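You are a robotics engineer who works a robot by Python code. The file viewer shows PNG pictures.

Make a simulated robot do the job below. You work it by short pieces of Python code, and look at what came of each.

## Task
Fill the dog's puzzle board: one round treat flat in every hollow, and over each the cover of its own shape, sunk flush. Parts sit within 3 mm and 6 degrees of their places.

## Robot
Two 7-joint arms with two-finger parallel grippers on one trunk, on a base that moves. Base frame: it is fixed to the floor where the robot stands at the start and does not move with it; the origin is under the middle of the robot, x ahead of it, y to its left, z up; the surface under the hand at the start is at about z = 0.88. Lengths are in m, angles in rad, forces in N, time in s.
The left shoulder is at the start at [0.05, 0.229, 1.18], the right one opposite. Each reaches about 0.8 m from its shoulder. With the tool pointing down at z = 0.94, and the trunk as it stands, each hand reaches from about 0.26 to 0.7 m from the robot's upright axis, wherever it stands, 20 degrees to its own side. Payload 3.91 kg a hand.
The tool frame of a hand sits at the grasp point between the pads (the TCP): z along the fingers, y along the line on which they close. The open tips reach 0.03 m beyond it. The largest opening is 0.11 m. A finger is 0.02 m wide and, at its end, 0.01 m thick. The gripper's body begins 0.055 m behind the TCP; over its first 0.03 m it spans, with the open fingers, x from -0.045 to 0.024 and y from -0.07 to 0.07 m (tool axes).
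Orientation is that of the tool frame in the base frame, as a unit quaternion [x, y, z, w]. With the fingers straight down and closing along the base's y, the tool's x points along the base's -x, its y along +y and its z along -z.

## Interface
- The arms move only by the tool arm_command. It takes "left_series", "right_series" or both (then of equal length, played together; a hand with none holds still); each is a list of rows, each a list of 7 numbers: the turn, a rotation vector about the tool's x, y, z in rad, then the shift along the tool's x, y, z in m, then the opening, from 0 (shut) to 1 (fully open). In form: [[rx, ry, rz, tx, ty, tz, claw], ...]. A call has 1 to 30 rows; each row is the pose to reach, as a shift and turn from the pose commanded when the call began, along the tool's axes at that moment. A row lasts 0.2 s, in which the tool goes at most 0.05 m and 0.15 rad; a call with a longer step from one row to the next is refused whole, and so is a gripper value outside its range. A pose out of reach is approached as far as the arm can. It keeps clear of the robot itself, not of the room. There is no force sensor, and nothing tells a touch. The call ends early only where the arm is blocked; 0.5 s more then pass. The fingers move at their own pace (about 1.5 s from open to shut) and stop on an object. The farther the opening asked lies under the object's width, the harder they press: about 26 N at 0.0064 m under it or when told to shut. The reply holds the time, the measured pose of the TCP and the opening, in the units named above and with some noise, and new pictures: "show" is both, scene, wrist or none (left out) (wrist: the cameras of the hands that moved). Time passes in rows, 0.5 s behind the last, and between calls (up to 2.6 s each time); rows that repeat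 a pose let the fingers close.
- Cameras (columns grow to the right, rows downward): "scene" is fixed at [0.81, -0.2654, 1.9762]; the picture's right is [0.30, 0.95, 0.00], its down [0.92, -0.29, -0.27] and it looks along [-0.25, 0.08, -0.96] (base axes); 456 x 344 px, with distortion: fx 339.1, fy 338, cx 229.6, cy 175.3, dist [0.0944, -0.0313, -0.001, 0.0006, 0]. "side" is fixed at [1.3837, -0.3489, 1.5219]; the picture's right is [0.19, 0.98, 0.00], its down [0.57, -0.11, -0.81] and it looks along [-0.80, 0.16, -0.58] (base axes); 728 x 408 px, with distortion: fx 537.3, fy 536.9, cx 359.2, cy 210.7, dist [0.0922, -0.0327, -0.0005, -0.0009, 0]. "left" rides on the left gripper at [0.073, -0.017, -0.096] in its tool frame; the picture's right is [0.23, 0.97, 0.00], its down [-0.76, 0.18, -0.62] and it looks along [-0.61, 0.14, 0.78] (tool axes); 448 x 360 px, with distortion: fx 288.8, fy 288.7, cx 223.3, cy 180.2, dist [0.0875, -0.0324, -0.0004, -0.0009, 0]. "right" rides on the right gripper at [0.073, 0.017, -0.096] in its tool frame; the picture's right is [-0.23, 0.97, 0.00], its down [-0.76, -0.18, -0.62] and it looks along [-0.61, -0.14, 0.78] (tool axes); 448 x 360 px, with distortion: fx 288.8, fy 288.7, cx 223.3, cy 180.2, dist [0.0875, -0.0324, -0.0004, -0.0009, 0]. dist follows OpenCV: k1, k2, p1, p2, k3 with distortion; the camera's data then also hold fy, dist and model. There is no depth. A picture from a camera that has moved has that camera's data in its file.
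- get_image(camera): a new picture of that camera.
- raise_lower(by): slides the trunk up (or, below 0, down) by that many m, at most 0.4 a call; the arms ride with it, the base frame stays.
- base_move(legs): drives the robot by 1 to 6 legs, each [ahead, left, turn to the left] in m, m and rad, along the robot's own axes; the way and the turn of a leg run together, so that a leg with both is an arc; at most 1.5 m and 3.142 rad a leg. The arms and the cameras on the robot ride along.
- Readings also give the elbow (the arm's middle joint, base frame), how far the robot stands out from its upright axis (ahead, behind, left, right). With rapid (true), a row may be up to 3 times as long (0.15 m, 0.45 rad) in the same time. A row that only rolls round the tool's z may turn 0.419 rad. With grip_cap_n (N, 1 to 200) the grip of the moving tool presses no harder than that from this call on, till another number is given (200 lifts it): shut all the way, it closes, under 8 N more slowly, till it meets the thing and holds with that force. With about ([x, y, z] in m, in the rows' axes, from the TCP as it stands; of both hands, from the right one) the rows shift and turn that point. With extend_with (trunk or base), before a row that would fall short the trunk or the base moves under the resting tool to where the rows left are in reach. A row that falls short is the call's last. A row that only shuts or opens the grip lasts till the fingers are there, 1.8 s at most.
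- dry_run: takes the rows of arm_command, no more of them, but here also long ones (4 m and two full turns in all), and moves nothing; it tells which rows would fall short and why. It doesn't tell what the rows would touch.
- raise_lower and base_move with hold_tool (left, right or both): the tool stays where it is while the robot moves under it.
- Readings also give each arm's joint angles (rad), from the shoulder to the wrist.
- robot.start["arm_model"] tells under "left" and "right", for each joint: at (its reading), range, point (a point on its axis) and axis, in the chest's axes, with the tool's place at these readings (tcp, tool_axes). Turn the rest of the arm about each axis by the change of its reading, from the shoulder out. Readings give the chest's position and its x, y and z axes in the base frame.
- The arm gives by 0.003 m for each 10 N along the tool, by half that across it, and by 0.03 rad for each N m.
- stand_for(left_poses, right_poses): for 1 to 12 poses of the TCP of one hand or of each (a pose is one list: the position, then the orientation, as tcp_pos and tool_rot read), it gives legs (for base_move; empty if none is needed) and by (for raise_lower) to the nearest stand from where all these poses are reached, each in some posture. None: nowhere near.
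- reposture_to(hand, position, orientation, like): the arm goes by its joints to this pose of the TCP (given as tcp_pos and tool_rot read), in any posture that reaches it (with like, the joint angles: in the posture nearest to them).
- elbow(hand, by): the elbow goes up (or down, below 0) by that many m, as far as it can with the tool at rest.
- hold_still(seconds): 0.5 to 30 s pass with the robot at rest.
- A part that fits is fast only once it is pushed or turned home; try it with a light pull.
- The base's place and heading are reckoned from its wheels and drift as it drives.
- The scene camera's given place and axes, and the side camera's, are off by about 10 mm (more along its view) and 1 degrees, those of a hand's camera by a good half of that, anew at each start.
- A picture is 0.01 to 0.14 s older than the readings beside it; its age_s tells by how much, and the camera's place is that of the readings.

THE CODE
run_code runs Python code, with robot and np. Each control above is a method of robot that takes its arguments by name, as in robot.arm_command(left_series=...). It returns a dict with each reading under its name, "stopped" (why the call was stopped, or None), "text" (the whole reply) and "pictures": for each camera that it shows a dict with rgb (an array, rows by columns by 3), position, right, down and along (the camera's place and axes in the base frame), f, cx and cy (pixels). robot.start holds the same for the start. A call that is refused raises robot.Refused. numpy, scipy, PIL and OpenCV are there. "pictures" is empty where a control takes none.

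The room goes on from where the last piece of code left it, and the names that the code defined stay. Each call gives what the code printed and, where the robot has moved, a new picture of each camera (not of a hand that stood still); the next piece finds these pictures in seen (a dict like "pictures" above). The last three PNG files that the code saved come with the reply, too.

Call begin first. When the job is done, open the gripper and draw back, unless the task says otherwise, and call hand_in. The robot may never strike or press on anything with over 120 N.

Request:
begin()

```text
The code runs in /workdir/runs/start0.
time_s: 0.0
left_tcp_pos: [0.4174, -0.0082, 1.1673]
left_tool_rot: [-0.002, 1.0, 0.0, 0.0]
left_width: 0.11
left_joint angles: [2.012, 0.213, -1.559, 1.51, -1.145, 1.696, -1.812]
left_elbow: [0.3289, 0.2755, 1.3126]
right_tcp_pos: [0.3447, -0.3357, 1.1488]
right_tool_rot: [-0.001, 1.0, 0.0, 0.001]
right_width: 0.1099
right_joint angles: [-0.124, 2.096, 0.4, 2.049, -0.997, 1.536, -2.532]
right_elbow: [0.0893, -0.4931, 1.3388]
trunk travel left (down, up): [-0.4, 0.103]
robot x, y, heading: [0.0008, 0.0006, -0.0]
stands out: [0.462, 0.295, 0.33, 0.568]
chest position: [0.0, 0.0013, 1.1803]
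chest axes: [[1.0, 0.0, 0.0], [0.0, 1.0, 0.0], [0.0, 0.0, 1.0]]
at 0 s; pictures: scene, right, left, side
```

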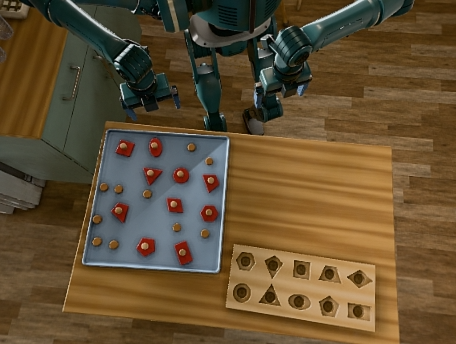

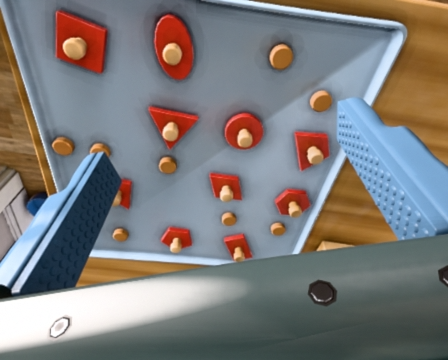

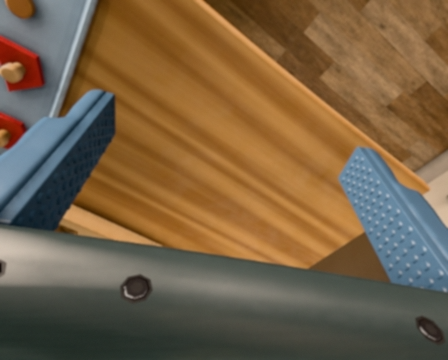

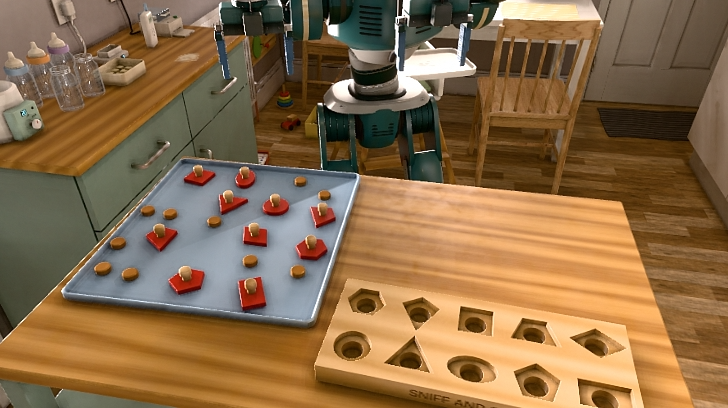

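```python
import cv2, json
from PIL import Image
s=robot.start
print(s.keys())
print(s['text'])
print(s['arm_model'])
for k,p in s['pictures'].items():
    print(k,{a:(b if a!='rgb' else b.shape) for a,b in p.items()})
def up(rgb,f=3,box=None):
    if box: rgb=rgb[box[1]:box[3],box[0]:box[2]]
    return cv2.resize(rgb,None,fx=f,fy=f,interpolation=cv2.INTER_CUBIC)
def save(rgb,n): Image.fromarray(rgb).save(n)
save(up(s['pictures']['scene']['rgb'],4,(60,110,410,344)),'a.png')
save(up(s['pictures']['side']['rgb'],4,(50,145,380,340)),'b.png')
save(up(s['pictures']['side']['rgb'],4,(300,265,660,408)),'c.png')
```

```text
dict_keys(['stopped', 'text', 'time_s', 'left_tcp_pos', 'left_tool_rot', 'left_width', 'left_joint angles', 'left_elbow', 'right_tcp_pos', 'right_tool_rot', 'right_width', 'right_joint angles', 'right_elbow', 'trunk travel left (down, up)', 'robot x, y, heading', 'stands out', 'chest position', 'chest axes', 'pictures', 'arm_model'])
time_s: 0.0
left_tcp_pos: [0.4174, -0.0082, 1.1673]
left_tool_rot: [-0.002, 1.0, 0.0, 0.0]
left_width: 0.11
left_joint angles: [2.012, 0.213, -1.559, 1.51, -1.145, 1.696, -1.812]
left_elbow: [0.3289, 0.2755, 1.3126]
right_tcp_pos: [0.3447, -0.3357, 1.1488]
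right_tool_rot: [-0.001, 1.0, 0.0, 0.001]
right_width: 0.1099
right_joint angles: [-0.124, 2.096, 0.4, 2.049, -0.997, 1.536, -2.532]
right_elbow: [0.0893, -0.4931, 1.3388]
trunk travel left (down, up): [-0.4, 0.103]
robot x, y, heading: [0.0008, 0.0006, -0.0]
stands out: [0.462, 0.295, 0.33, 0.568]
chest position: [0.0, 0.0013, 1.1803]
chest axes: [[1.0, 0.0, 0.0], [0.0, 1.0, 0.0], [0.0, 0.0, 1.0]]
{'left': {'at': [2.01149, 0.21206, -1.55823, 1.51041, -1.14494, 1.69663, -1.81148], 'range': [[-1.15192, 2.96706], [-0.40143, 2.56563], [-2.56563, 2.56563], [0.03491, 2.51327], [-2.86234, 2.86234], [-2.00713, 2.00713], [-3.00197, 3.00197]], 'point': [[0.05, 0.1646, 0.0], [0.05, 0.229, 0.0], [0.1322, 0.2486, 0.0388], [0.3278, 0.2747, 0.1313], [0.3681, 0.1876, 0.1516], [0.4166, -0.0088, 0.1774], [0.4166, -0.0088, 0.1224]], 'axis': [[0.0, -1.0, 0.0], [-0.4266, 0.0, 0.9044], [-0.8842, -0.2105, -0.417], [0.429, -0.0123, -0.9032], [-0.238, 0.963, -0.1262], [0.9708, 0.24, 0.0004], [-0.0006, 0.0006, 1.0]], 'slides': [False, False, False, False, False, False, False], 'tcp': [0.4167, -0.0089, -0.0126], 'tool_axes': [[-1.0, -0.0017, -0.0006], [-0.0017, 1.0, -0.0006], [0.0006, -0.0006, -1.0]]}, 'right': {'at': [-0.12462, 2.09614, 0.39968, 2.04954, -0.99676, 1.53572, -2.53195], 'range': [[-1.15192, 2.96706], [-0.40143, 2.56563], [-2.56563, 2.56563], [0.03491, 2.51327], [-2.86234, 2.86234], [-2.00713, 2.00713], [-3.00197, 3.00197]], 'point': [[0.05, -0.1646, 0.0], [0.05, -0.229, 0.0], [0.0558, -0.3095, 0.0463], [0.0884, -0.4933, 0.1587], [0.1771, -0.452, 0.1662], [0.3443, -0.3353, 0.1592], [0.3443, -0.3353, 0.1042]], 'axis': [[0.0, -1.0, 0.0], [-0.9922, 0.0, 0.1243], [0.0624, -0.8651, 0.4976], [-0.287, 0.462, 0.8392], [0.8197, 0.5718, -0.0345], [-0.5721, 0.8202, -0.0002], [0.0005, 0.0002, -1.0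]], 'slides': [False, False, False, False, False, False, False], 'tcp': [0.3444, -0.3353, -0.0308], 'tool_axes': [[-1.0, 0.0005, -0.0005], [0.0005, 1.0, 0.0002], [0.0005, 0.0002, -1.0]]}}
scene {'position': array([ 0.81  , -0.2654,  1.9762]), 'right': array([0.3014, 0.9535, 0.    ]), 'down': array([ 0.9192, -0.2905, -0.2659]), 'along': array([-0.2536,  0.0801, -0.964 ]), 'f': 339.1, 'cx': 229.6, 'cy': 175.3, 'fy': 338.0, 'dist': array([ 0.0944, -0.0313, -0.001 ,  0.0006,  0.    ]), 'model': 'radial', 'age_s': 0.026, 'rgb': (344, 456, 3)}
right {'position': array([ 0.2723, -0.3182,  1.2461]), 'right': array([ 2.273e-01,  9.738e-01, -4.000e-04]), 'down': array([ 0.7615, -0.1775,  0.6234]), 'along': array([ 0.6069, -0.1421, -0.7819]), 'f': 288.8, 'cx': 223.3, 'cy': 180.2, 'fy': 288.7, 'dist': array([ 0.0875, -0.0324, -0.0004, -0.0009,  0.    ]), 'model': 'radial', 'age_s': 0.041, 'rgb': (360, 448, 3)}
left {'position': array([ 0.3445, -0.0259,  1.2632]), 'right': array([-0.2284,  0.9736, -0.0013]), 'down': array([0.7607, 0.1794, 0.6238]), 'along': array([ 0.6075,  0.1415, -0.7816]), 'f': 288.8, 'cx': 223.3, 'cy': 180.2, 'fy': 288.7, 'dist': array([ 0.0875, -0.0324, -0.0004, -0.0009,  0.    ]), 'model': 'radial', 'age_s': 0.047, 'rgb': (360, 448, 3)}
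side {'position': array([ 1.3837, -0.3489,  1.5219]), 'right': array([0.1936, 0.9811, 0.    ]), 'down': array([ 0.5693, -0.1123, -0.8144]), 'along': array([-0.799 ,  0.1576, -0.5803]), 'f': 537.3, 'cx': 359.2, 'cy': 210.7, 'fy': 536.9, 'dist': array([ 0.0922, -0.0327, -0.0005, -0.0009,  0.    ]), 'model': 'radial', 'age_s': 0.038, 'rgb': (408, 728, 3)}
at 0 s; pictures: a.png, b.png, c.png
```

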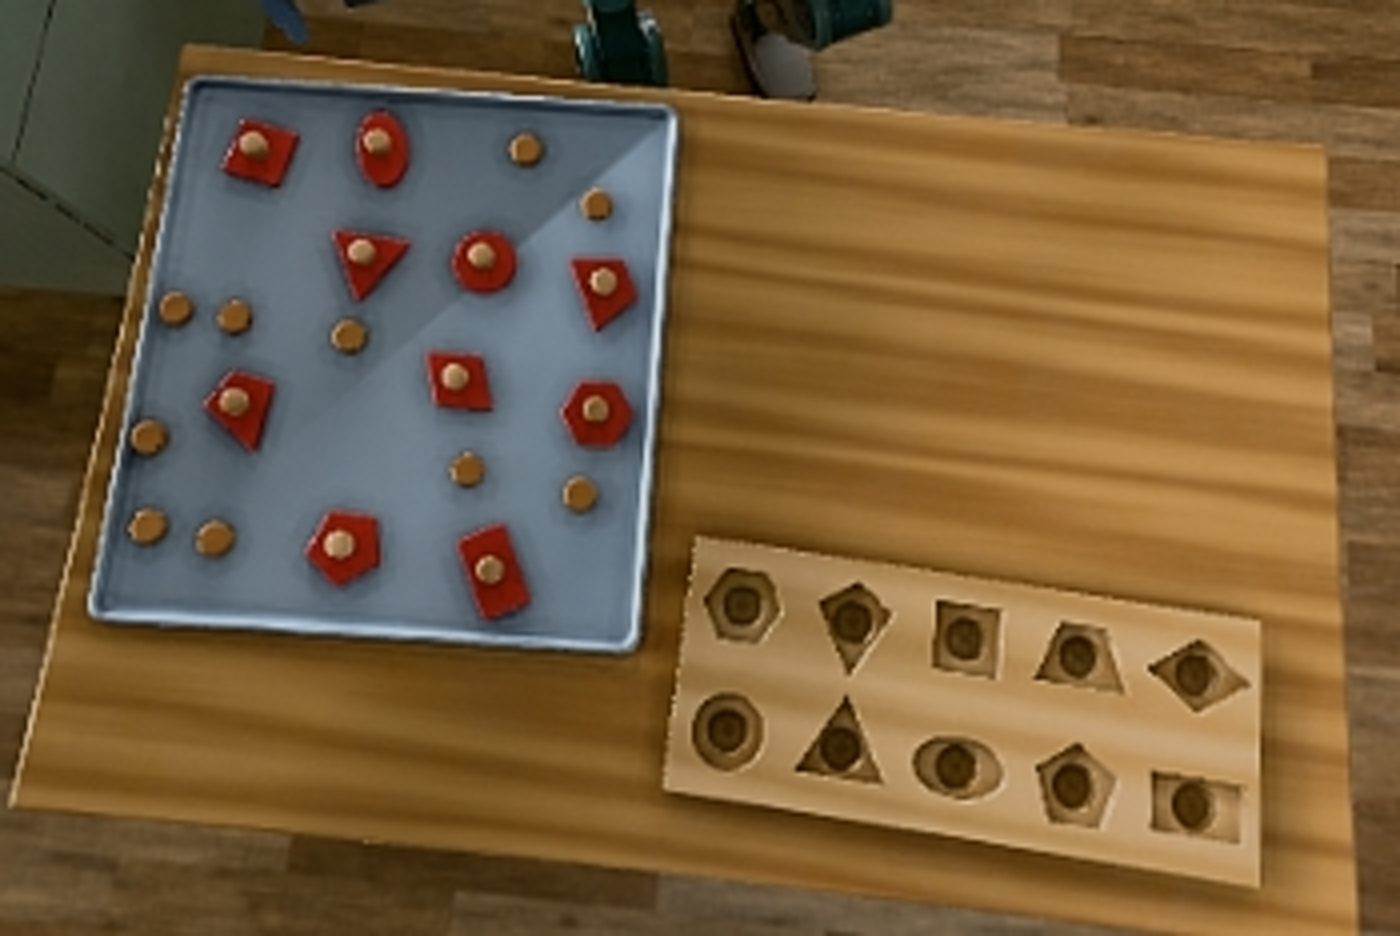

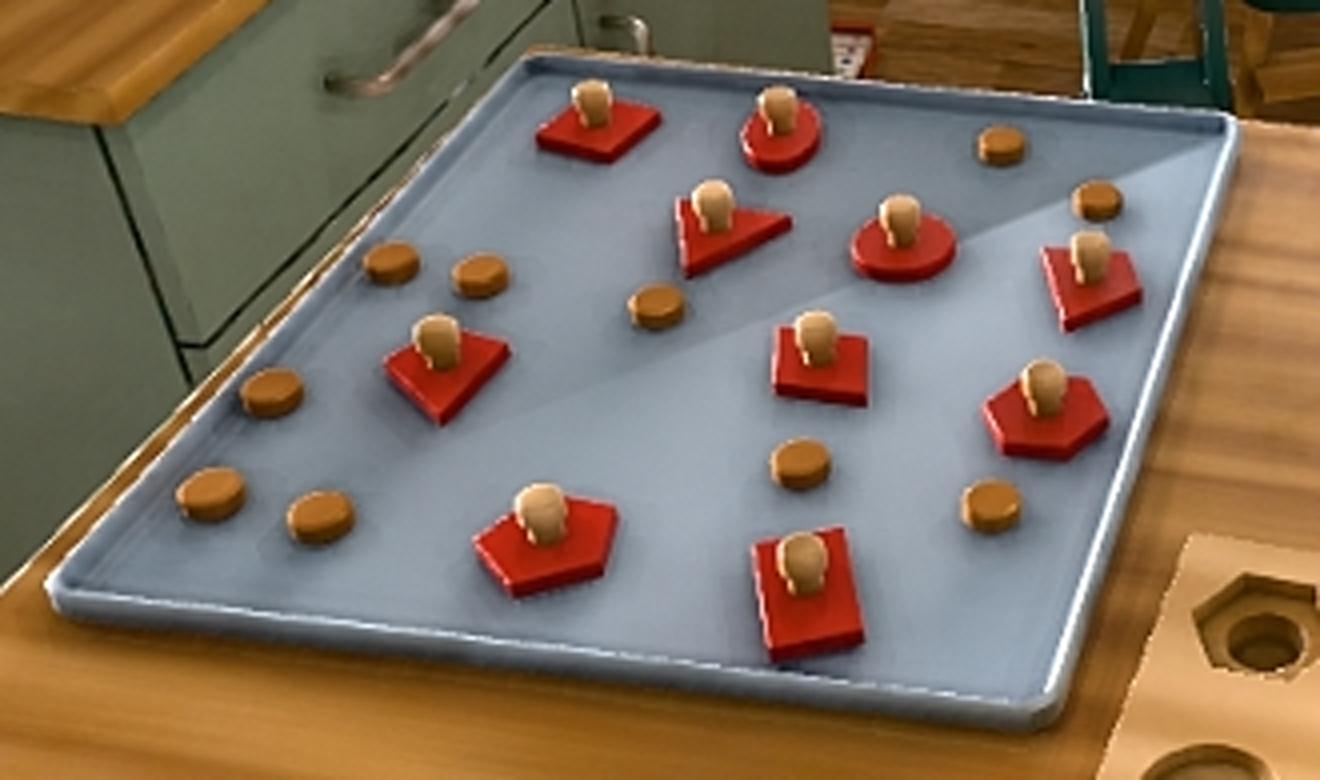

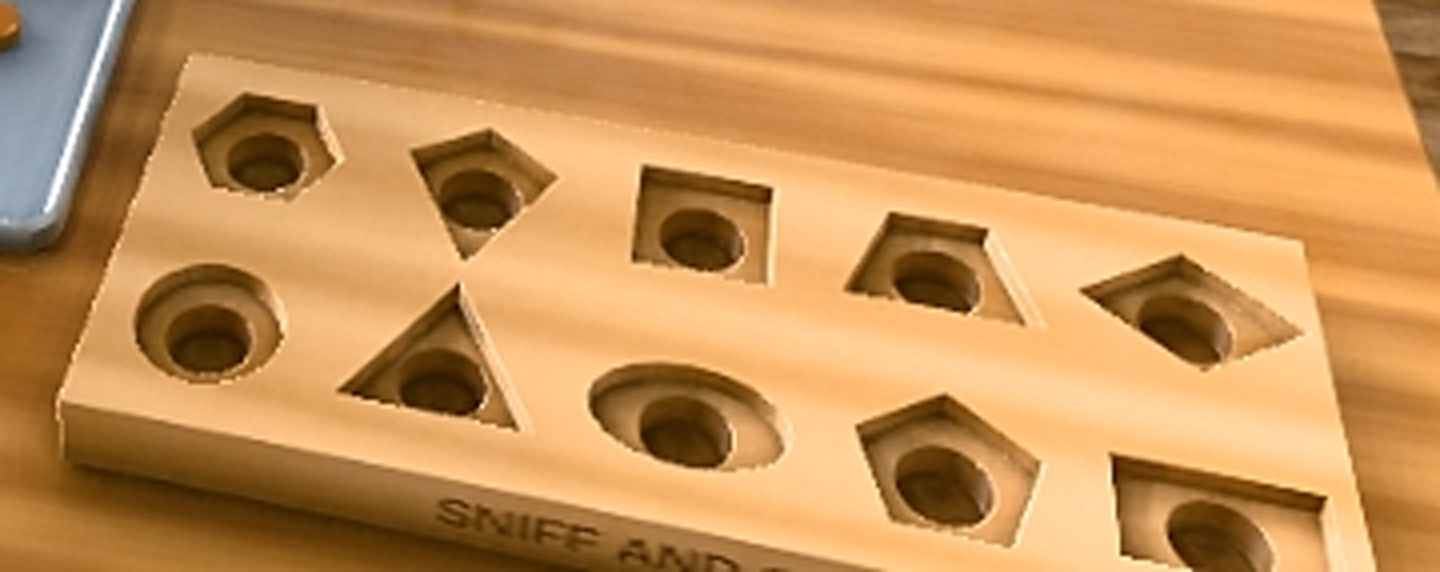

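```python
from scipy.spatial.transform import Rotation as Rot
from scipy.optimize import least_squares
np.set_printoptions(precision=4,suppress=True,linewidth=160)
def K_(p): return np.array([[p['f'],0,p['cx']],[0,p['fy'],p['cy']],[0,0,1.]])
def Rc_(p):
    R=np.stack([p['right'],p['down'],p['along']],1); u,_,v=np.linalg.svd(R); return u@v
def ray(p,uv):
    uv=np.asarray(uv,float).reshape(-1,1,2)
    n=cv2.undistortPoints(uv,K_(p),np.array(p['dist'],float)).reshape(-1,2)
    d=np.c_[n,np.ones(len(n))]@Rc_(p).T
    return d/np.linalg.norm(d,axis=1,keepdims=True)
def onz(p,uv,z):
    d=ray(p,uv); o=np.array(p['position']); t=(z-o[2])/d[:,2]
    return o+d*t[:,None]
def proj(p,X):
    X=np.asarray(X,float).reshape(-1,3); c=(X-p['position'])@Rc_(p)
    x=c[:,0]/c[:,2]; y=c[:,1]/c[:,2]; k1,k2,p1,p2,k3=p['dist']; r2=x*x+y*y
    f=1+k1*r2+k2*r2*r2+k3*r2**3
    xd=x*f+2*p1*x*y+p2*(r2+2*x*x); yd=y*f+p1*(r2+2*y*y)+2*p2*x*y
    return np.c_[xd*p['f']+p['cx'],yd*p['fy']+p['cy']]
def tri(obs):
    A=np.zeros((3,3));b=np.zeros(3)
    for p,uv in obs:
        d=ray(p,uv)[0];M=np.eye(3)-np.outer(d,d);A+=M;b+=M@p['position']
    X=np.linalg.solve(A,b)
    return X,[float(np.linalg.norm(proj(p,X)[0]-uv).round(2)) for p,uv in obs]
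S0=s['pictures']['scene'];D0=s['pictures']['side']
A=lambda u,v:np.array([60+(u+.5)/4-.5,110+(v+.5)/4-.5])
B=lambda u,v:np.array([50+(u+.5)/4-.5,145+(v+.5)/4-.5])
C=lambda u,v:np.array([300+(u+.5)/4-.5,265+(v+.5)/4-.5])
tr=[((525,148),(1001,141)),((596,204),(1098,196)),((175,308),(391,258)),((234,316),(481,270)),((349,335),(657,300)),((148,436),(272,386)),((147,526),(211,487)),((213,537),(320,510)),((466,468),(800,458)),((579,494),(991,499))]
for a,b in tr: print('treat',*tri([(S0,A(*a)),(D0,B(*b))]))
kn={'sq':((253,144),(591,92)),'oval':((376,140),(777,97)),'tri':((361,251),(712,191)),'circ':((481,255),(900,206)),'q1':((603,281),(1090,242)),'rh':((454,376),(816,323)),'q2':((234,401),(436,327)),'hex':((595,408),(1043,373)),'pent':((339,543),(540,498)),'rect':((489,568),(802,547))}
for k,(a,b) in kn.items(): print(k,*tri([(S0,A(*a)),(D0,B(*b))]))
for a,b in [((696,537),(190,55)),((1260,620),(1301,241)),((665,790),(60,398))]: print('board',*tri([(S0,A(*a)),(D0,C(*b))]))
print(onz(S0,[A(185,45),A(1325,148),A(10,805)],.88))
```

```text
treat [ 0.3914 -0.2769  0.9004] [2.08, 3.24]
treat [ 0.4574 -0.2338  0.9024] [1.97, 3.15]
treat [ 0.4398 -0.5831  0.8977] [2.23, 3.68]
treat [ 0.4609 -0.5393  0.8993] [2.12, 3.52]
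treat [ 0.5043 -0.4552  0.9004] [2.03, 3.42]
treat [ 0.5361 -0.6232  0.8987] [2.11, 3.7]
treat [ 0.6049 -0.6367  0.8998] [2.04, 3.73]
treat [ 0.6284 -0.5908  0.899 ] [1.88, 3.47]
treat [ 0.6364 -0.3925  0.9008] [1.75, 3.14]
treat [ 0.683  -0.3134  0.9036] [1.7, 3.1]
sq [ 0.3287 -0.4891  0.9176] [2.4, 3.68]
oval [ 0.3558 -0.3919  0.9199] [2.22, 3.42]
tri [ 0.4457 -0.4262  0.9219] [2.13, 3.44]
circ [ 0.4779 -0.3352  0.9225] [2.06, 3.34]
q1 [ 0.5284 -0.2474  0.9236] [1.92, 3.17]
rh [ 0.5673 -0.3806  0.9223] [1.81, 3.1]
q2 [ 0.5346 -0.5487  0.9203] [2.18, 3.75]
hex [ 0.625  -0.2825  0.9227] [1.86, 3.25]
pent [ 0.6654 -0.496   0.9211] [1.91, 3.52]
rect [ 0.7178 -0.3923  0.9221] [1.61, 3.02]
board [ 0.7429 -0.237   0.9233] [1.78, 3.32]
board [0.92   0.1392 0.9286] [2.06, 4.2]
board [ 0.9053 -0.3114  0.9272] [1.57, 3.32]
[[ 0.206  -0.5235  0.88  ]
 [ 0.5896  0.373   0.88  ]
 [ 0.7691 -0.769   0.88  ]]
at 0 s; pictures: none, as the robot has not moved
```

```python
import time
def Rdown(yaw=0,tilt=0,roll=0):
    # yaw about base z; tilt>0 leans the fingers forward (away from the camera side)
    return Rot.from_euler('z',yaw)*Rot.from_euler('y',-tilt)*Rot.from_euler('x',roll)*Rot.from_quat([0,1,0,0])
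print(Rdown(0,.3).as_matrix())
hol={'hex':(742,603),'kite':(853,622),'sq':(964,638),'trap':(1078,656),'rh':(1195,675),'circ':(728,730),'tri':(841,747),'oval':(956,766),'pent':(1072,785),'rect':(1192,804)}
H0={k:onz(S0,A(*v),.915)[0] for k,v in hol.items()}
for k in H0: print(k,H0[k])
yaw0=np.radians(-23.5)
q=list(Rdown(yaw0).as_quat())
for names in (['circ'],['rect'],['circ','rect']):
    P=[[H0[k][0],H0[k][1],.95]+q for k in names]
    print(names,'L',robot.stand_for(left_poses=P)['text']); print('R',robot.stand_for(right_poses=P)['text'])
save(up(S0['rgb'],4,(100,0,400,150)),'a.png')
save(up(D0['rgb'],4,(200,0,520,200)),'b.png')
```

```text
[[-0.9553  0.      0.2955]
 [ 0.      1.      0.    ]
 [-0.2955  0.     -0.9553]]
hex [ 0.8    -0.2131  0.915 ]
kite [ 0.8378 -0.138   0.915 ]
sq [ 0.8729 -0.0629  0.915 ]
trap [0.9092 0.0126 0.915 ]
rh [0.946  0.0886 0.915 ]
circ [ 0.882  -0.2512  0.915 ]
tri [ 0.9176 -0.1761  0.915 ]
oval [ 0.954  -0.1008  0.915 ]
pent [ 0.9899 -0.026   0.915 ]
rect [1.0256 0.0503 0.915 ]
['circ'] L legs: [[0.225, 0.0, 0.0], [0.0, 0.0, -1.571]]
by: -0.2
R legs: [[0.225, -0.075, 0.0], [0.0, 0.0, 1.047]]
by: -0.2
['rect'] L legs: [[1.2, -0.6, 0.0]]
by: 0.0
R legs: [[0.675, 0.6, 0.0]]
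by: 0.0
['circ', 'rect'] L legs: [[1.2, -0.6, 0.0]]
by: 0.0
R legs: [[0.3, 0.15, 0.0], [0.0, 0.0, 1.047]]
by: -0.2
at 0 s; pictures: scene, side, a.png, b.png
```

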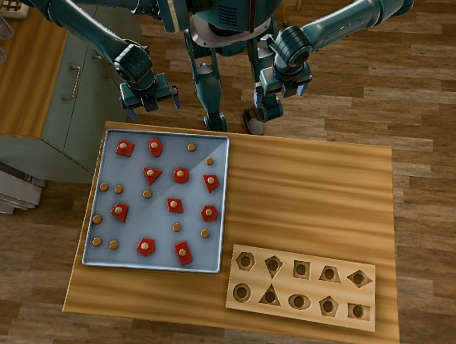

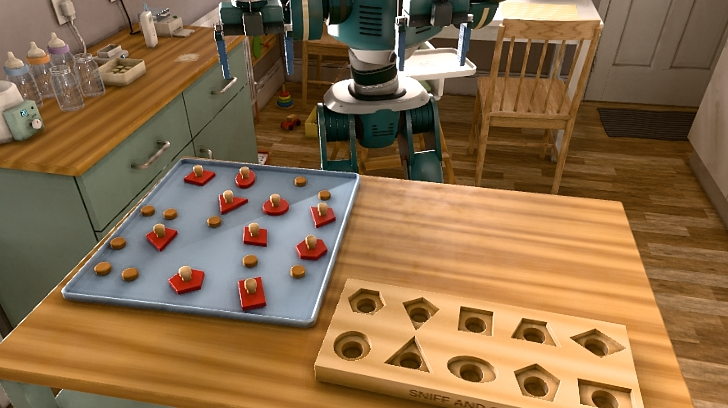

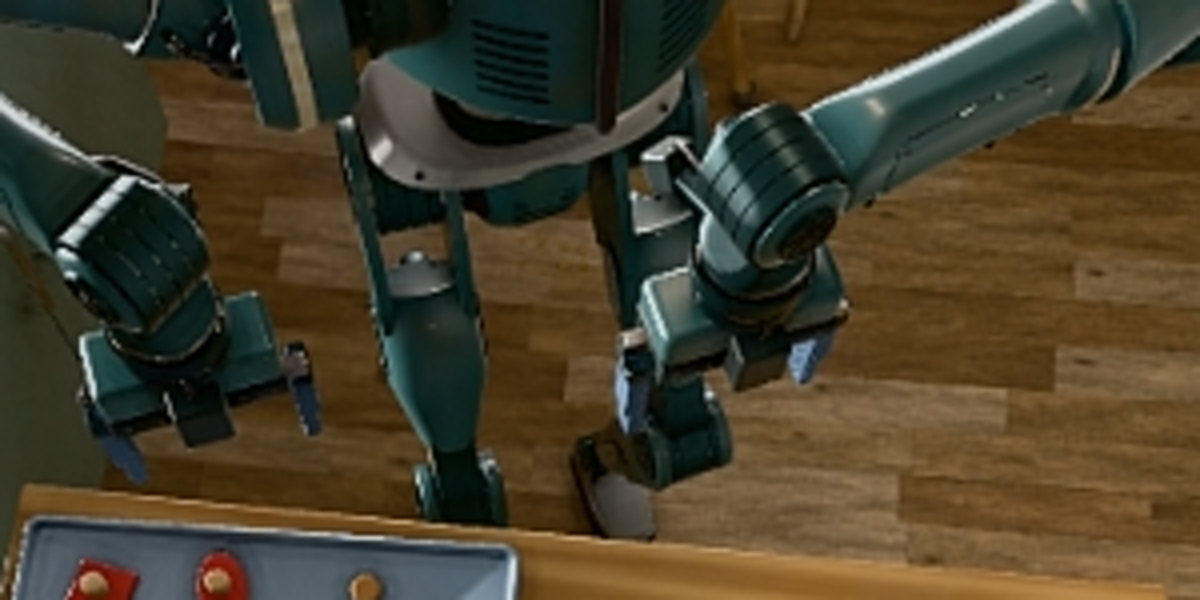

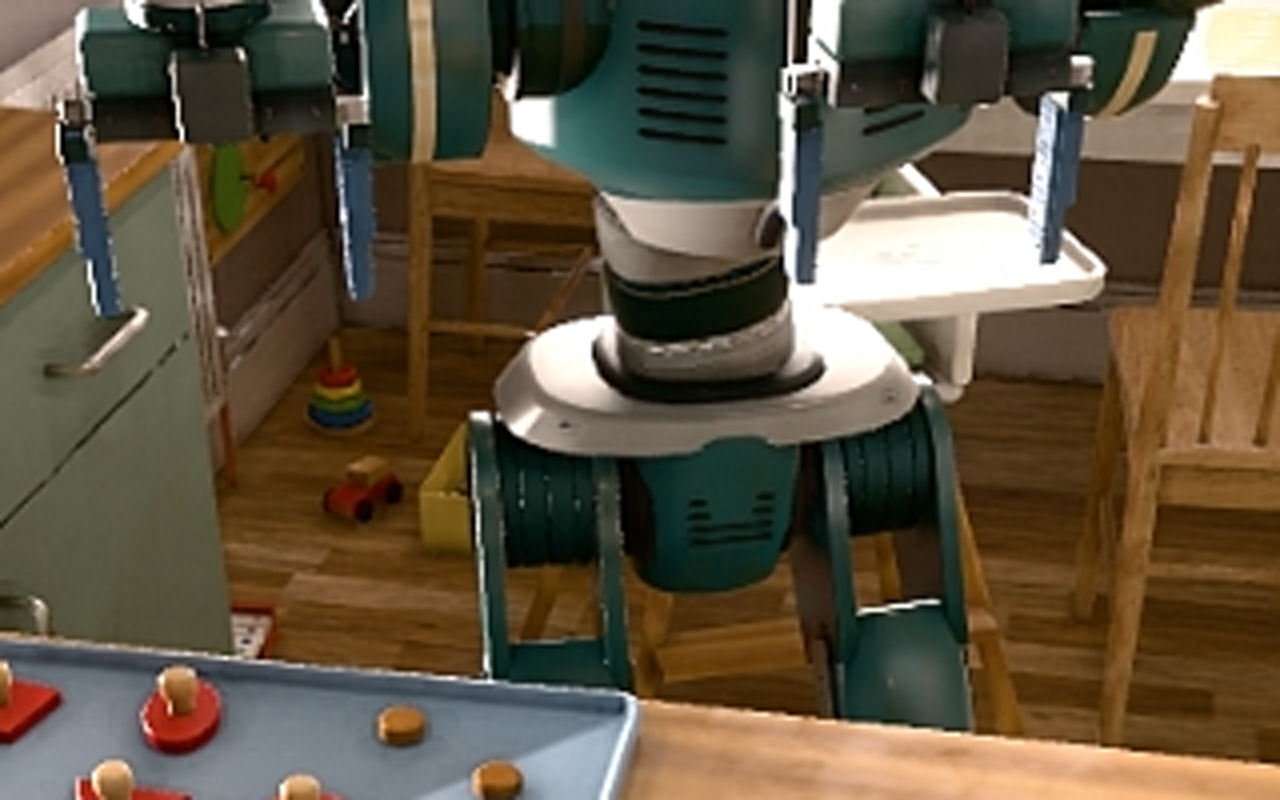

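```python
last=dict(s)
def upd(r):
    for k,v in r.items():
        if k!='pictures': last[k]=v
    return r
def pose(h): return np.array(last[h+'_tcp_pos'],float),Rot.from_quat(last[h+'_tool_rot'])
cmd={h:pose(h) for h in('left','right')}
grip={'left':1.,'right':1.}
def sync(h=None):
    for k in ([h] if h else ['left','right']): cmd[k]=pose(k)
def interp(p0,R0,p1,R1,dp=.04,dr=.13):
    rv=(R0.inv()*R1).as_rotvec()
    n=max(1,int(np.ceil(max(np.linalg.norm(p1-p0)/dp,np.linalg.norm(rv)/dr)-1e-9)))
    return [(p0+(p1-p0)*i/n,R0*Rot.from_rotvec(rv*i/n)) for i in range(1,n+1)]
def torows(h,seq,g):
    p0,R0=cmd[h]
    return [list(map(float,np.r_[(R0.inv()*R).as_rotvec(),R0.inv().apply(p-p0),g])) for p,R in seq]
def path(h,wps,g=None,dp=.04,dr=.13,show=None,hold=0,**kw):
    if g is not None: grip[h]=g
    seq=[];p,R=cmd[h]
    for w in wps:
        p1=np.array(w[0],float) if w[0] is not None else p
        R1=w[1] if w[1] is not None else R
        seq+=interp(p,R,p1,R1,w[2] if len(w)>2 else dp,dr); p,R=p1,R1
    seq+=[seq[-1]]*hold
    while seq:
        n=min(30,len(seq))
        for i in range(n):
            if (cmd[h][1].inv()*seq[i][1]).magnitude()>2.9: n=i;break
        part,seq=seq[:n],seq[n:]
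        a={h+'_series':torows(h,part,grip[h])}
        if show and not seq: a['show']=show
        r=upd(robot.arm_command(**a,**kw))
        cmd[h]=part[-1]
        pm,Rm=pose(h); e=np.linalg.norm(pm-cmd[h][0]); er=(Rm.inv()*cmd[h][1]).magnitude()
        if r['stopped'] or e>.008 or er>.05:
            print('!!',r['stopped'],'err',e,er); print(r['text']); sync(h)
            raise RuntimeError('move fell short')
    return r
def move(h,p=None,R=None,**k): return path(h,[(p,R)],**k)
def dry(h,wps,g=1.):
    seq=[];p,R=cmd[h]
    for p1,R1 in wps:
        seq+=interp(p,R,np.array(p1,float),R1,.1,.4); p,R=np.array(p1,float),R1
    return robot.dry_run(**{h+'_series':torows(h,seq,g)})['text']
print(dry('left',[([.30,.2,1.16],Rdown(0)),([.2,.42,1.05],Rdown(-.5,.1))]))
for z in (.35,.45,.55): print('knees',onz(S0,[[215,130],[273,117]],z))
print('foot',onz(S0,[[256,134]],0.03))
```

```text
left hand would fall short: row 6 (row 6: joint 4, 7 at its end (1 is at the shoulder); short by 0.038 m and 0.07 rad; another posture of the arm reaches the last pose; with extend_with the robot looks for a place from which the rows are in reach)
knees [[ 0.1279 -0.1288  0.35  ]
 [ 0.1496  0.1798  0.35  ]]
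knees [[ 0.1698 -0.1372  0.45  ]
 [ 0.1902  0.1524  0.45  ]]
knees [[ 0.2118 -0.1456  0.55  ]
 [ 0.2308  0.125   0.55  ]]
foot [[0.0951 0.1307 0.03  ]]
at 0 s; pictures: scene, side
```

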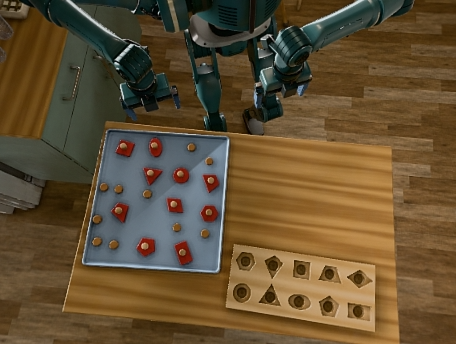

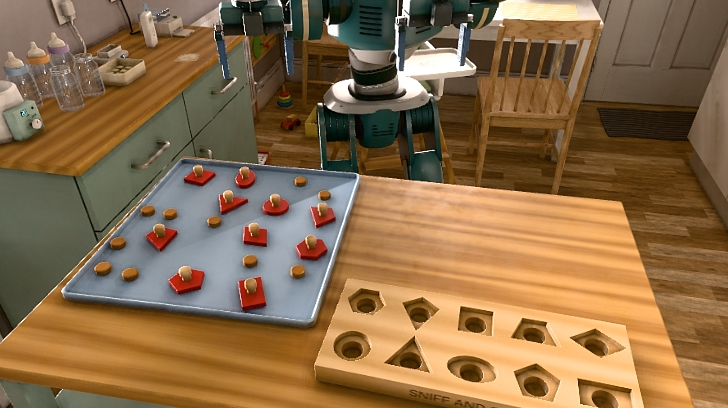

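```python
AM=s['arm_model']
def fk(h,q,full=False):
    m=AM[h];R=np.eye(3);t=np.zeros(3);pts=[]
    for i in range(7):
        a=np.array(m['axis'][i]);a=a/np.linalg.norm(a);p=np.array(m['point'][i])
        Ri=cv2.Rodrigues(a*(q[i]-m['at'][i]))[0]
        pts.append(R@p+t)
        t=R@(p-Ri@p)+t;R=R@Ri
    P=R@np.array(m['tcp'])+t;Rt=R@np.array(m['tool_axes']).T
    return (P,Rt,pts) if full else (P,Rt)
def ik(h,p,R,q0,w=.002):
    lo,hi=np.array(AM[h]['range']).T;Rm=R.as_matrix()
    def f(q):
        P,Rt=fk(h,q);return np.r_[P-p,.2*cv2.Rodrigues(Rm.T@Rt)[0].ravel(),w*(q-q0)]
    r=least_squares(f,np.clip(q0,lo+.031,hi-.031),bounds=(lo+.03,hi-.03),max_nfev=60)
    return r.x,np.linalg.norm(r.fun[:6])
print(fk('left',last['left_joint angles']))
wp=[([.36,.2,1.16],Rdown(0)),([.27,.42,1.0],Rdown(0.,.0))]
print(dry('left',wp))
```

```text
(array([ 0.4171, -0.0086, -0.0125]), array([[-1.    , -0.0027,  0.0012],
       [-0.0027,  1.    , -0.0011],
       [-0.0012, -0.0011, -1.    ]]))
every row is in reach
at 0 s; pictures: scene, side
```

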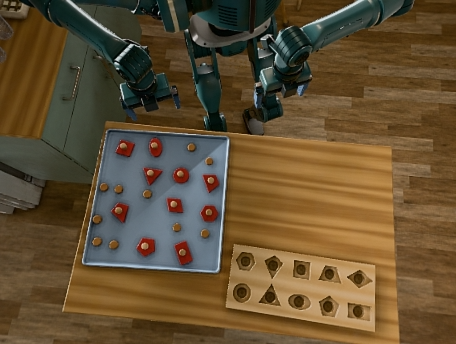

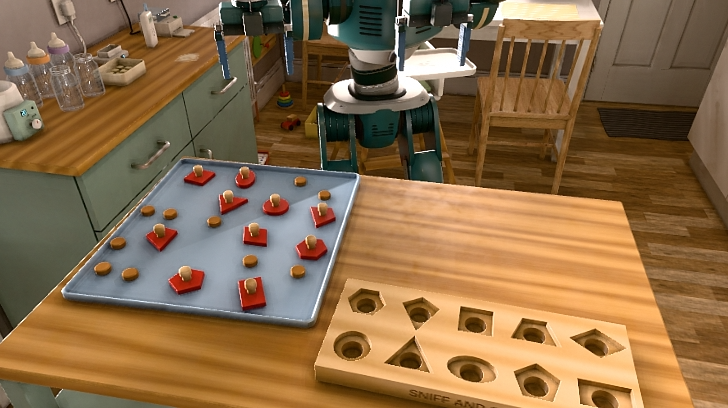

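```python
r=path('left',wp);print(r['text'])
for yw in (-.3,-.6,-.9): print(yw,dry('left',[([.27,.42,1.0],Rdown(yw,.0))]))
```

```text
time_s: 3.5
left_tcp_pos: [0.2705, 0.4195, 0.9993]
left_tool_rot: [-0.002, 1.0, 0.0, 0.0]
left_width: 0.11
left_joint angles: [1.759, 1.824, -1.684, 2.281, -1.562, 1.651, -2.681]
left_elbow: [-0.0086, 0.531, 1.1659]
right_tcp_pos: [0.3448, -0.3358, 1.1489]
right_tool_rot: [-0.001, 1.0, 0.0, 0.001]
right_width: 0.1099
right_joint angles: [-0.122, 2.1, 0.403, 2.044, -0.99, 1.543, -2.534]
right_elbow: [0.0851, -0.4903, 1.3381]
left joints allow a turn about the tool's z of: [0.175, -5.585]
trunk travel left (down, up): [-0.4, 0.103]
robot x, y, heading: [0.0008, 0.0006, -0.0]
stands out: [0.392, 0.295, 0.594, 0.567]
chest position: [0.0002, 0.0003, 1.176]
chest axes: [[1.0, 0.0, -0.0001], [0.0, 1.0, 0.0001], [0.0001, -0.0001, 1.0]]
-0.3 every row is in reach
-0.6 left hand would fall short: row 2 (row 2: joint 7 at its end (1 is at the shoulder); short by 0.001 m and 0.279 rad; another posture of the arm reaches the last pose; with extend_with the robot looks for a place from which the rows are in reach)
-0.9 left hand would fall short: row 2, 3 (row 2: joint 7 at its end (1 is at the shoulder); short by 0.001 m and 0.279 rad; another posture of the arm reaches the last pose; with extend_with the robot looks for a place from which the rows are in reach)
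at 3 s; pictures: scene, left, side
```

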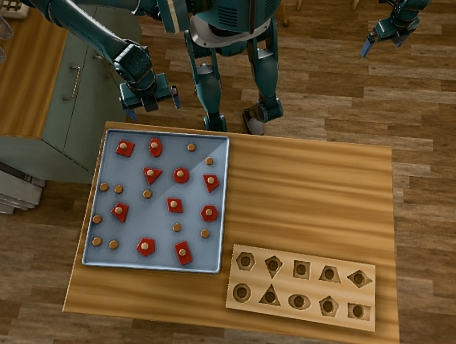

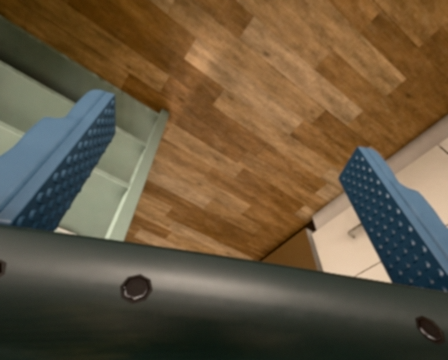

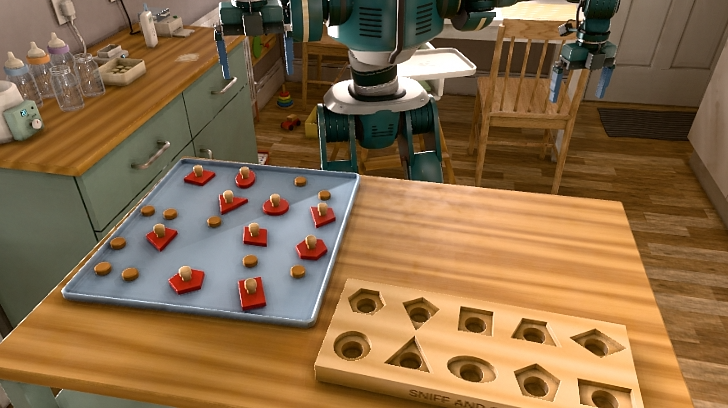

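```python
L1=seen['left']
Rl=Rdown(-.3,.15,-.45)
print(Rl.as_matrix())
print(dry('left',[([.27,.36,1.0],Rl)]))
r=move('left',[.27,.36,1.0],Rl,show='wrist');L2=r['pictures']['left']
save(up(L2['rgb'],3),'a.png');print(r['text'])
```

```text
[[-0.9446  0.3282  0.    ]
 [ 0.2922  0.841  -0.4553]
 [-0.1494 -0.4301 -0.8903]]
every row is in reach
time_s: 5.4
left_tcp_pos: [0.2709, 0.3587, 1.0]
left_tool_rot: [0.161, 0.959, -0.23, 0.039]
left_width: 0.11
left_joint angles: [2.798, 2.149, -2.459, 2.211, -1.401, 1.92, -3.004]
left_elbow: [0.0114, 0.4963, 1.0236]
right_tcp_pos: [0.3447, -0.3357, 1.149]
right_tool_rot: [-0.001, 1.0, 0.0, 0.001]
right_width: 0.1099
right_joint angles: [-0.124, 2.096, 0.4, 2.049, -0.997, 1.536, -2.532]
right_elbow: [0.0882, -0.4921, 1.339]
left joints allow a turn about the tool's z of: [0.0, -6.109]
trunk travel left (down, up): [-0.4, 0.103]
robot x, y, heading: [0.0008, 0.0006, -0.0]
stands out: [0.392, 0.295, 0.562, 0.568]
chest position: [-0.0004, 0.0004, 1.1797]
chest axes: [[1.0, 0.0, 0.0], [0.0, 1.0, 0.0], [0.0, 0.0, 1.0]]
at 5 s; pictures: scene, left, side, a.png
```

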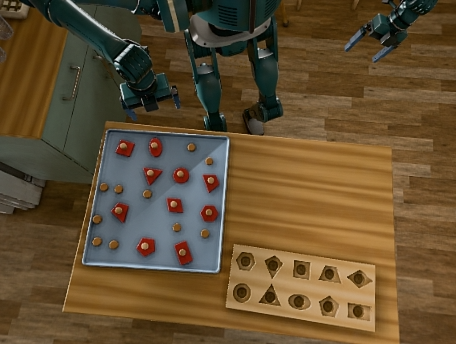

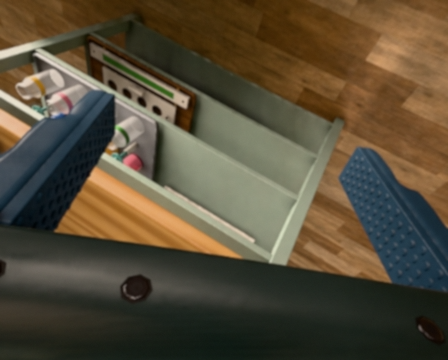

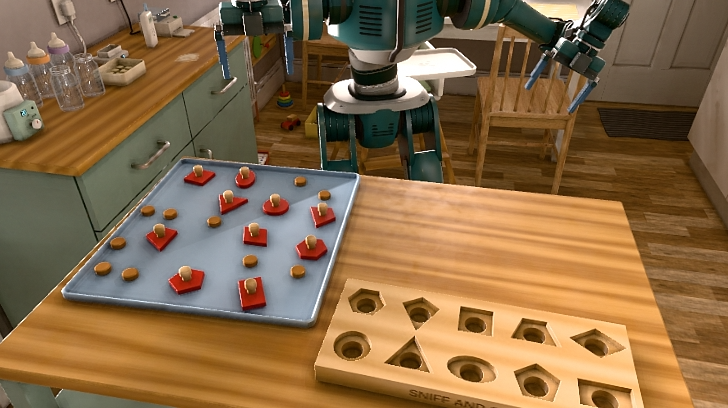

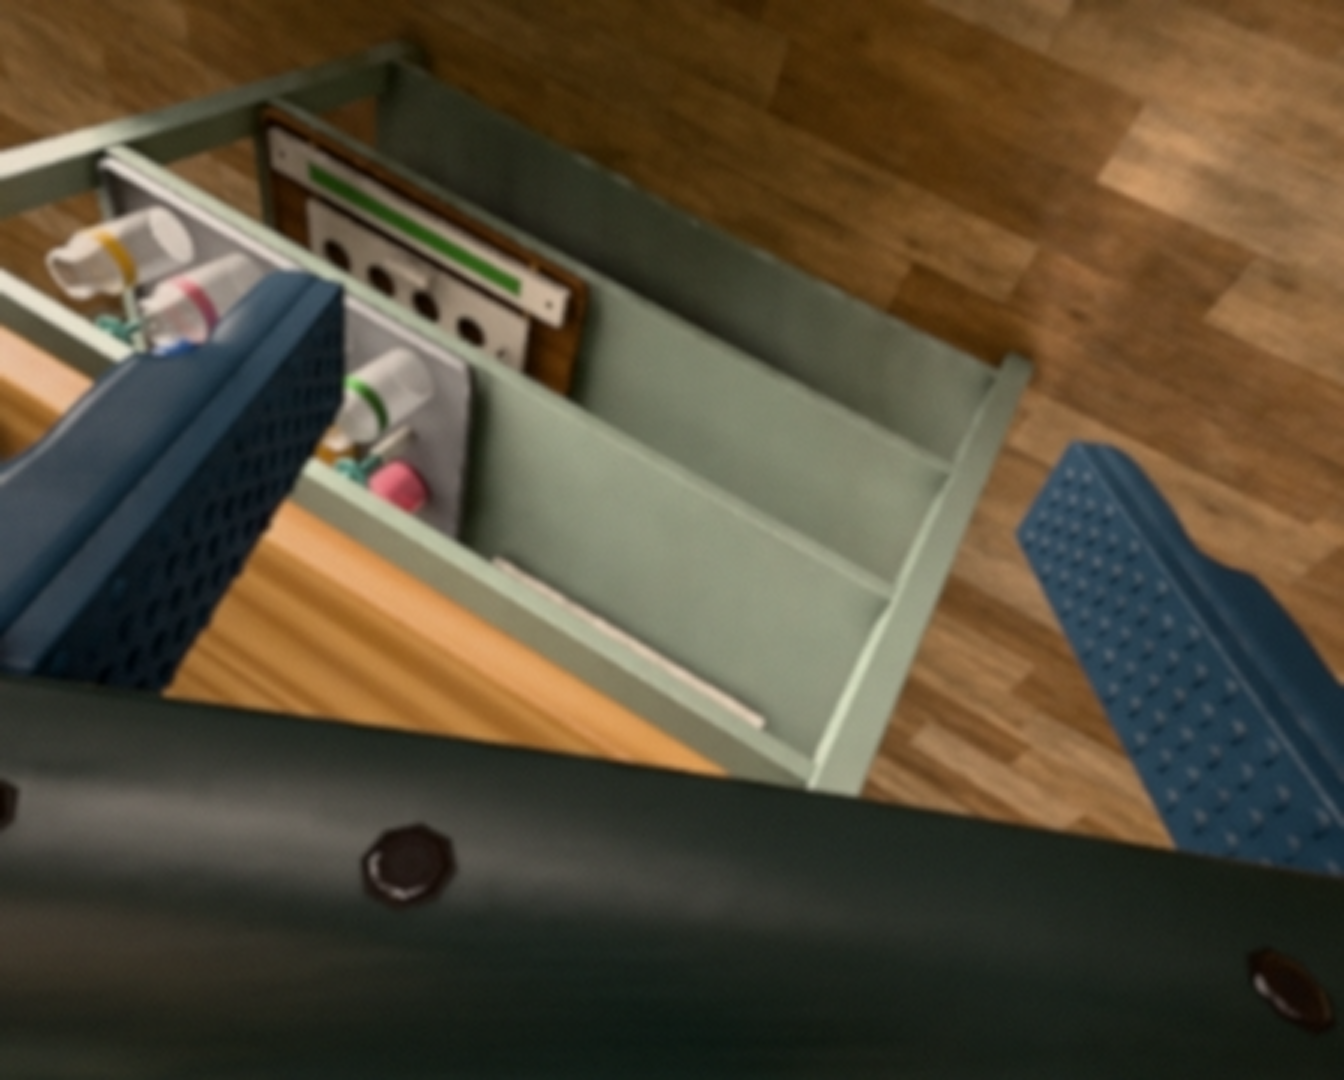

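```python
th=np.radians(-23.3);U=np.array([np.cos(th),np.sin(th),0]);V=np.array([-np.sin(th),np.cos(th),0])
def uv(P): P=np.atleast_2d(P);return np.c_[P@U,P@V,P[:,2]]
print('legs',uv(onz(L2,np.array([[1030,365],[1008,354],[410,45]])/3,0)))
def onu(p,px,u):
    d=ray(p,px);o=p['position'];t=(u-o@U)/(d@U);return o+d*t[:,None]
u0=uv(onz(L2,np.array([[1008,354]])/3,0))[0,0]
print('shelves',uv(onu(L2,np.array([[990,375],[950,468],[890,590],[810,765],[500,600]])/3,u0)))
print('top edge',uv(onz(L2,np.array([[640,765],[270,535]])/3,.88)))
print(uv(onz(S0,[A(185,45),A(1325,148),A(10,805)],.88)))
print(uv(np.array(list(H0.values()))))
print(uv(np.array([tri([(S0,A(*a)),(D0,B(*b))])[0] for a,b in tr])))
print(uv(np.array([tri([(S0,A(*a)),(D0,B(*b))])[0] for a,b in kn.values()])))
print('counter',uv(onz(S0,[[41,137],[0,135],[67,30]],.9)),uv(onz(S0,[[90,180],[130,110]],.0)))
```

```text
legs [[ 0.5787  0.5828  0.    ]
 [ 0.5789  0.5526  0.    ]
 [ 0.5917 -0.3745  0.    ]]
shelves [[0.5789 0.5434 0.0659]
 [0.5789 0.5463 0.2748]
 [0.5789 0.5425 0.4859]
 [0.5789 0.5416 0.6957]
 [0.5789 0.2734 0.7163]]
top edge [[0.3828 0.4409 0.88  ]
 [0.3838 0.227  0.88  ]]
[[ 0.3963 -0.3993  0.88  ]
 [ 0.394   0.5758  0.88  ]
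 [ 1.0105 -0.4021  0.88  ]]
[[0.8191 0.1207 0.915 ]
 [0.8241 0.2047 0.915 ]
 [0.8266 0.2875 0.915 ]
 [0.8301 0.3712 0.915 ]
 [0.8338 0.4556 0.915 ]
 [0.9095 0.1181 0.915 ]
 [0.9124 0.2012 0.915 ]
 [0.9161 0.2848 0.915 ]
 [0.9194 0.3677 0.915 ]
 [0.9221 0.4519 0.915 ]]
[[ 0.469  -0.0995  0.9004]
 [ 0.5126 -0.0338  0.9024]
 [ 0.6346 -0.3616  0.8977]
 [ 0.6367 -0.313   0.8993]
 [ 0.6432 -0.2186  0.9004]
 [ 0.7389 -0.3603  0.8987]
 [ 0.8074 -0.3455  0.8998]
 [ 0.8108 -0.2941  0.899 ]
 [ 0.7398 -0.1088  0.9008]
 [ 0.7512 -0.0177  0.9036]]
[[ 0.4954 -0.3192  0.9176]
 [ 0.4818 -0.2192  0.9199]
 [ 0.5779 -0.2151  0.9219]
 [ 0.5715 -0.1189  0.9225]
 [ 0.5832 -0.0183  0.9236]
 [ 0.6716 -0.1251  0.9223]
 [ 0.7081 -0.2925  0.9203]
 [ 0.6858 -0.0123  0.9227]
 [ 0.8073 -0.1923  0.9211]
 [ 0.8144 -0.0764  0.9221]]
counter [[ 0.4853 -0.5879  0.9   ]
 [ 0.4927 -0.7177  0.9   ]
 [ 0.0708 -0.591   0.9   ]] [[ 0.419  -0.8001 -0.    ]
 [-0.0569 -0.6468  0.    ]]
at 5 s; pictures: none, as the robot has not moved
```

```python
print(tri([(S0,(205,44)),(D0,(341.7,106.2))]));print(tri([(S0,(265.5,26.5)),(D0,(422,99.2))]))
for z in (.87,.9): print(z,onz(S0,np.array([[360,120],[375,165],[410,186],[450,188],[520,172],[600,152],[660,125],[685,80]])/4+[100,0],z))
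for h in('left','right'):
    for q4 in (0.035,.3,.5,.8,2.0,2.5):
        q=np.array(AM[h]['at']);q[3]=q4;_,_,pts=fk(h,q,True);print(h,q4,np.linalg.norm(pts[5]-pts[1]).round(3))
R0=s['pictures']['right'];L0=s['pictures']['left']
save(np.hstack([up(R0['rgb'],4,(260,60,448,260)),up(L0['rgb'],4,(0,0,188,200))]),'a.png')
```

```text
(array([ 0.0213, -0.12  ,  0.8932]), [2.52, 3.33])
(array([0.0191, 0.1123, 0.8937]), [2.92, 3.79])
0.87 [[-0.0684 -0.1443  0.87  ]
 [-0.0181 -0.1443  0.87  ]
 [ 0.0128 -0.1194  0.87  ]
 [ 0.0259 -0.0845  0.87  ]
 [ 0.0294 -0.0173  0.87  ]
 [ 0.0319  0.0605  0.87  ]
 [ 0.0218  0.1232  0.87  ]
 [-0.0169  0.1612  0.87  ]]
0.9 [[-0.0446 -0.1476  0.9   ]
 [ 0.0044 -0.1476  0.9   ]
 [ 0.0345 -0.1234  0.9   ]
 [ 0.0472 -0.0894  0.9   ]
 [ 0.0505 -0.024   0.9   ]
 [ 0.053   0.0517  0.9   ]
 [ 0.0432  0.1126  0.9   ]
 [ 0.0055  0.1497  0.9   ]]
left 0.035 0.611
left 0.3 0.609
left 0.5 0.601
left 0.8 0.577
left 2.0 0.363
left 2.5 0.23
right 0.035 0.611
right 0.3 0.609
right 0.5 0.601
right 0.8 0.578
right 2.0 0.363
right 2.5 0.23
at 5 s; pictures: a.png
```

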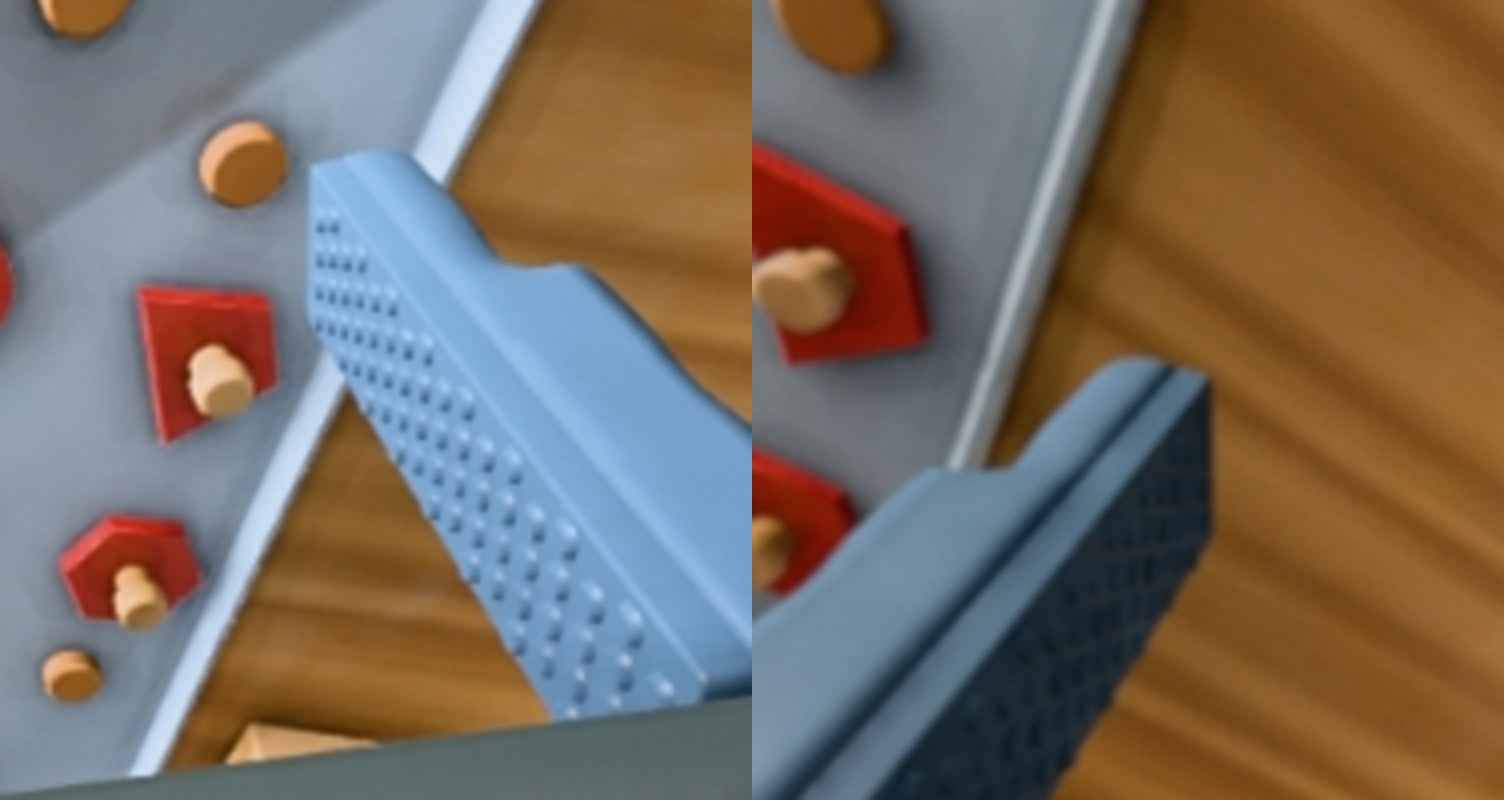

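```python
move('left',[.27,.40,1.10],Rdown(0))
def base(): return np.array(last['robot x, y, heading'],float)
def drive(xy=None,hd=None,via=()):
    b=base();legs=[];h=b[2];p=b[:2]
    if hd is not None and abs(hd-h)>.004: legs.append([0.,0.,float(hd-h)]);h=hd
    for t in list(via)+([xy] if xy is not None else []):
        d=Rot.from_euler('z',-h).apply(np.r_[np.array(t)[:2]-p,0]);legs.append([float(d[0]),float(d[1]),0.]);p=np.array(t)[:2]
    r=upd(robot.base_move(legs=legs));sync()
    if r['stopped']: print(r['text']);raise RuntimeError('base stopped')
    return r
HD=th+np.radians(30)
t0=time.time()
r=drive(.12*U+.46*V,HD);print(r['text'],time.time()-t0)
```

```text
time_s: 11.1
left_tcp_pos: [0.51, 0.8006, 1.0999]
left_tool_rot: [-0.058, 0.998, 0.001, 0.003]
left_width: 0.11
left_joint angles: [2.391, 1.707, -1.892, 2.246, -1.328, 2.012, -2.531]
left_elbow: [0.262, 0.9094, 1.1581]
right_tcp_pos: [0.6711, 0.0786, 1.149]
right_tool_rot: [-0.059, 0.998, 0.0, 0.001]
right_width: 0.1099
right_joint angles: [-0.122, 2.1, 0.403, 2.046, -0.991, 1.541, -2.534]
right_elbow: [0.4361, -0.1047, 1.3364]
trunk travel left (down, up): [-0.397, 0.106]
robot x, y, heading: [0.29, 0.3715, 0.116]
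stands out: [0.391, 0.295, 0.601, 0.568]
chest position: [0.2895, 0.3716, 1.1779]
chest axes: [[0.9929, 0.1186, 0.0004], [-0.1186, 0.9929, 0.0005], [-0.0003, -0.0006, 1.0]] 3.152661085128784
at 11 s; pictures: scene, right, left, side
```

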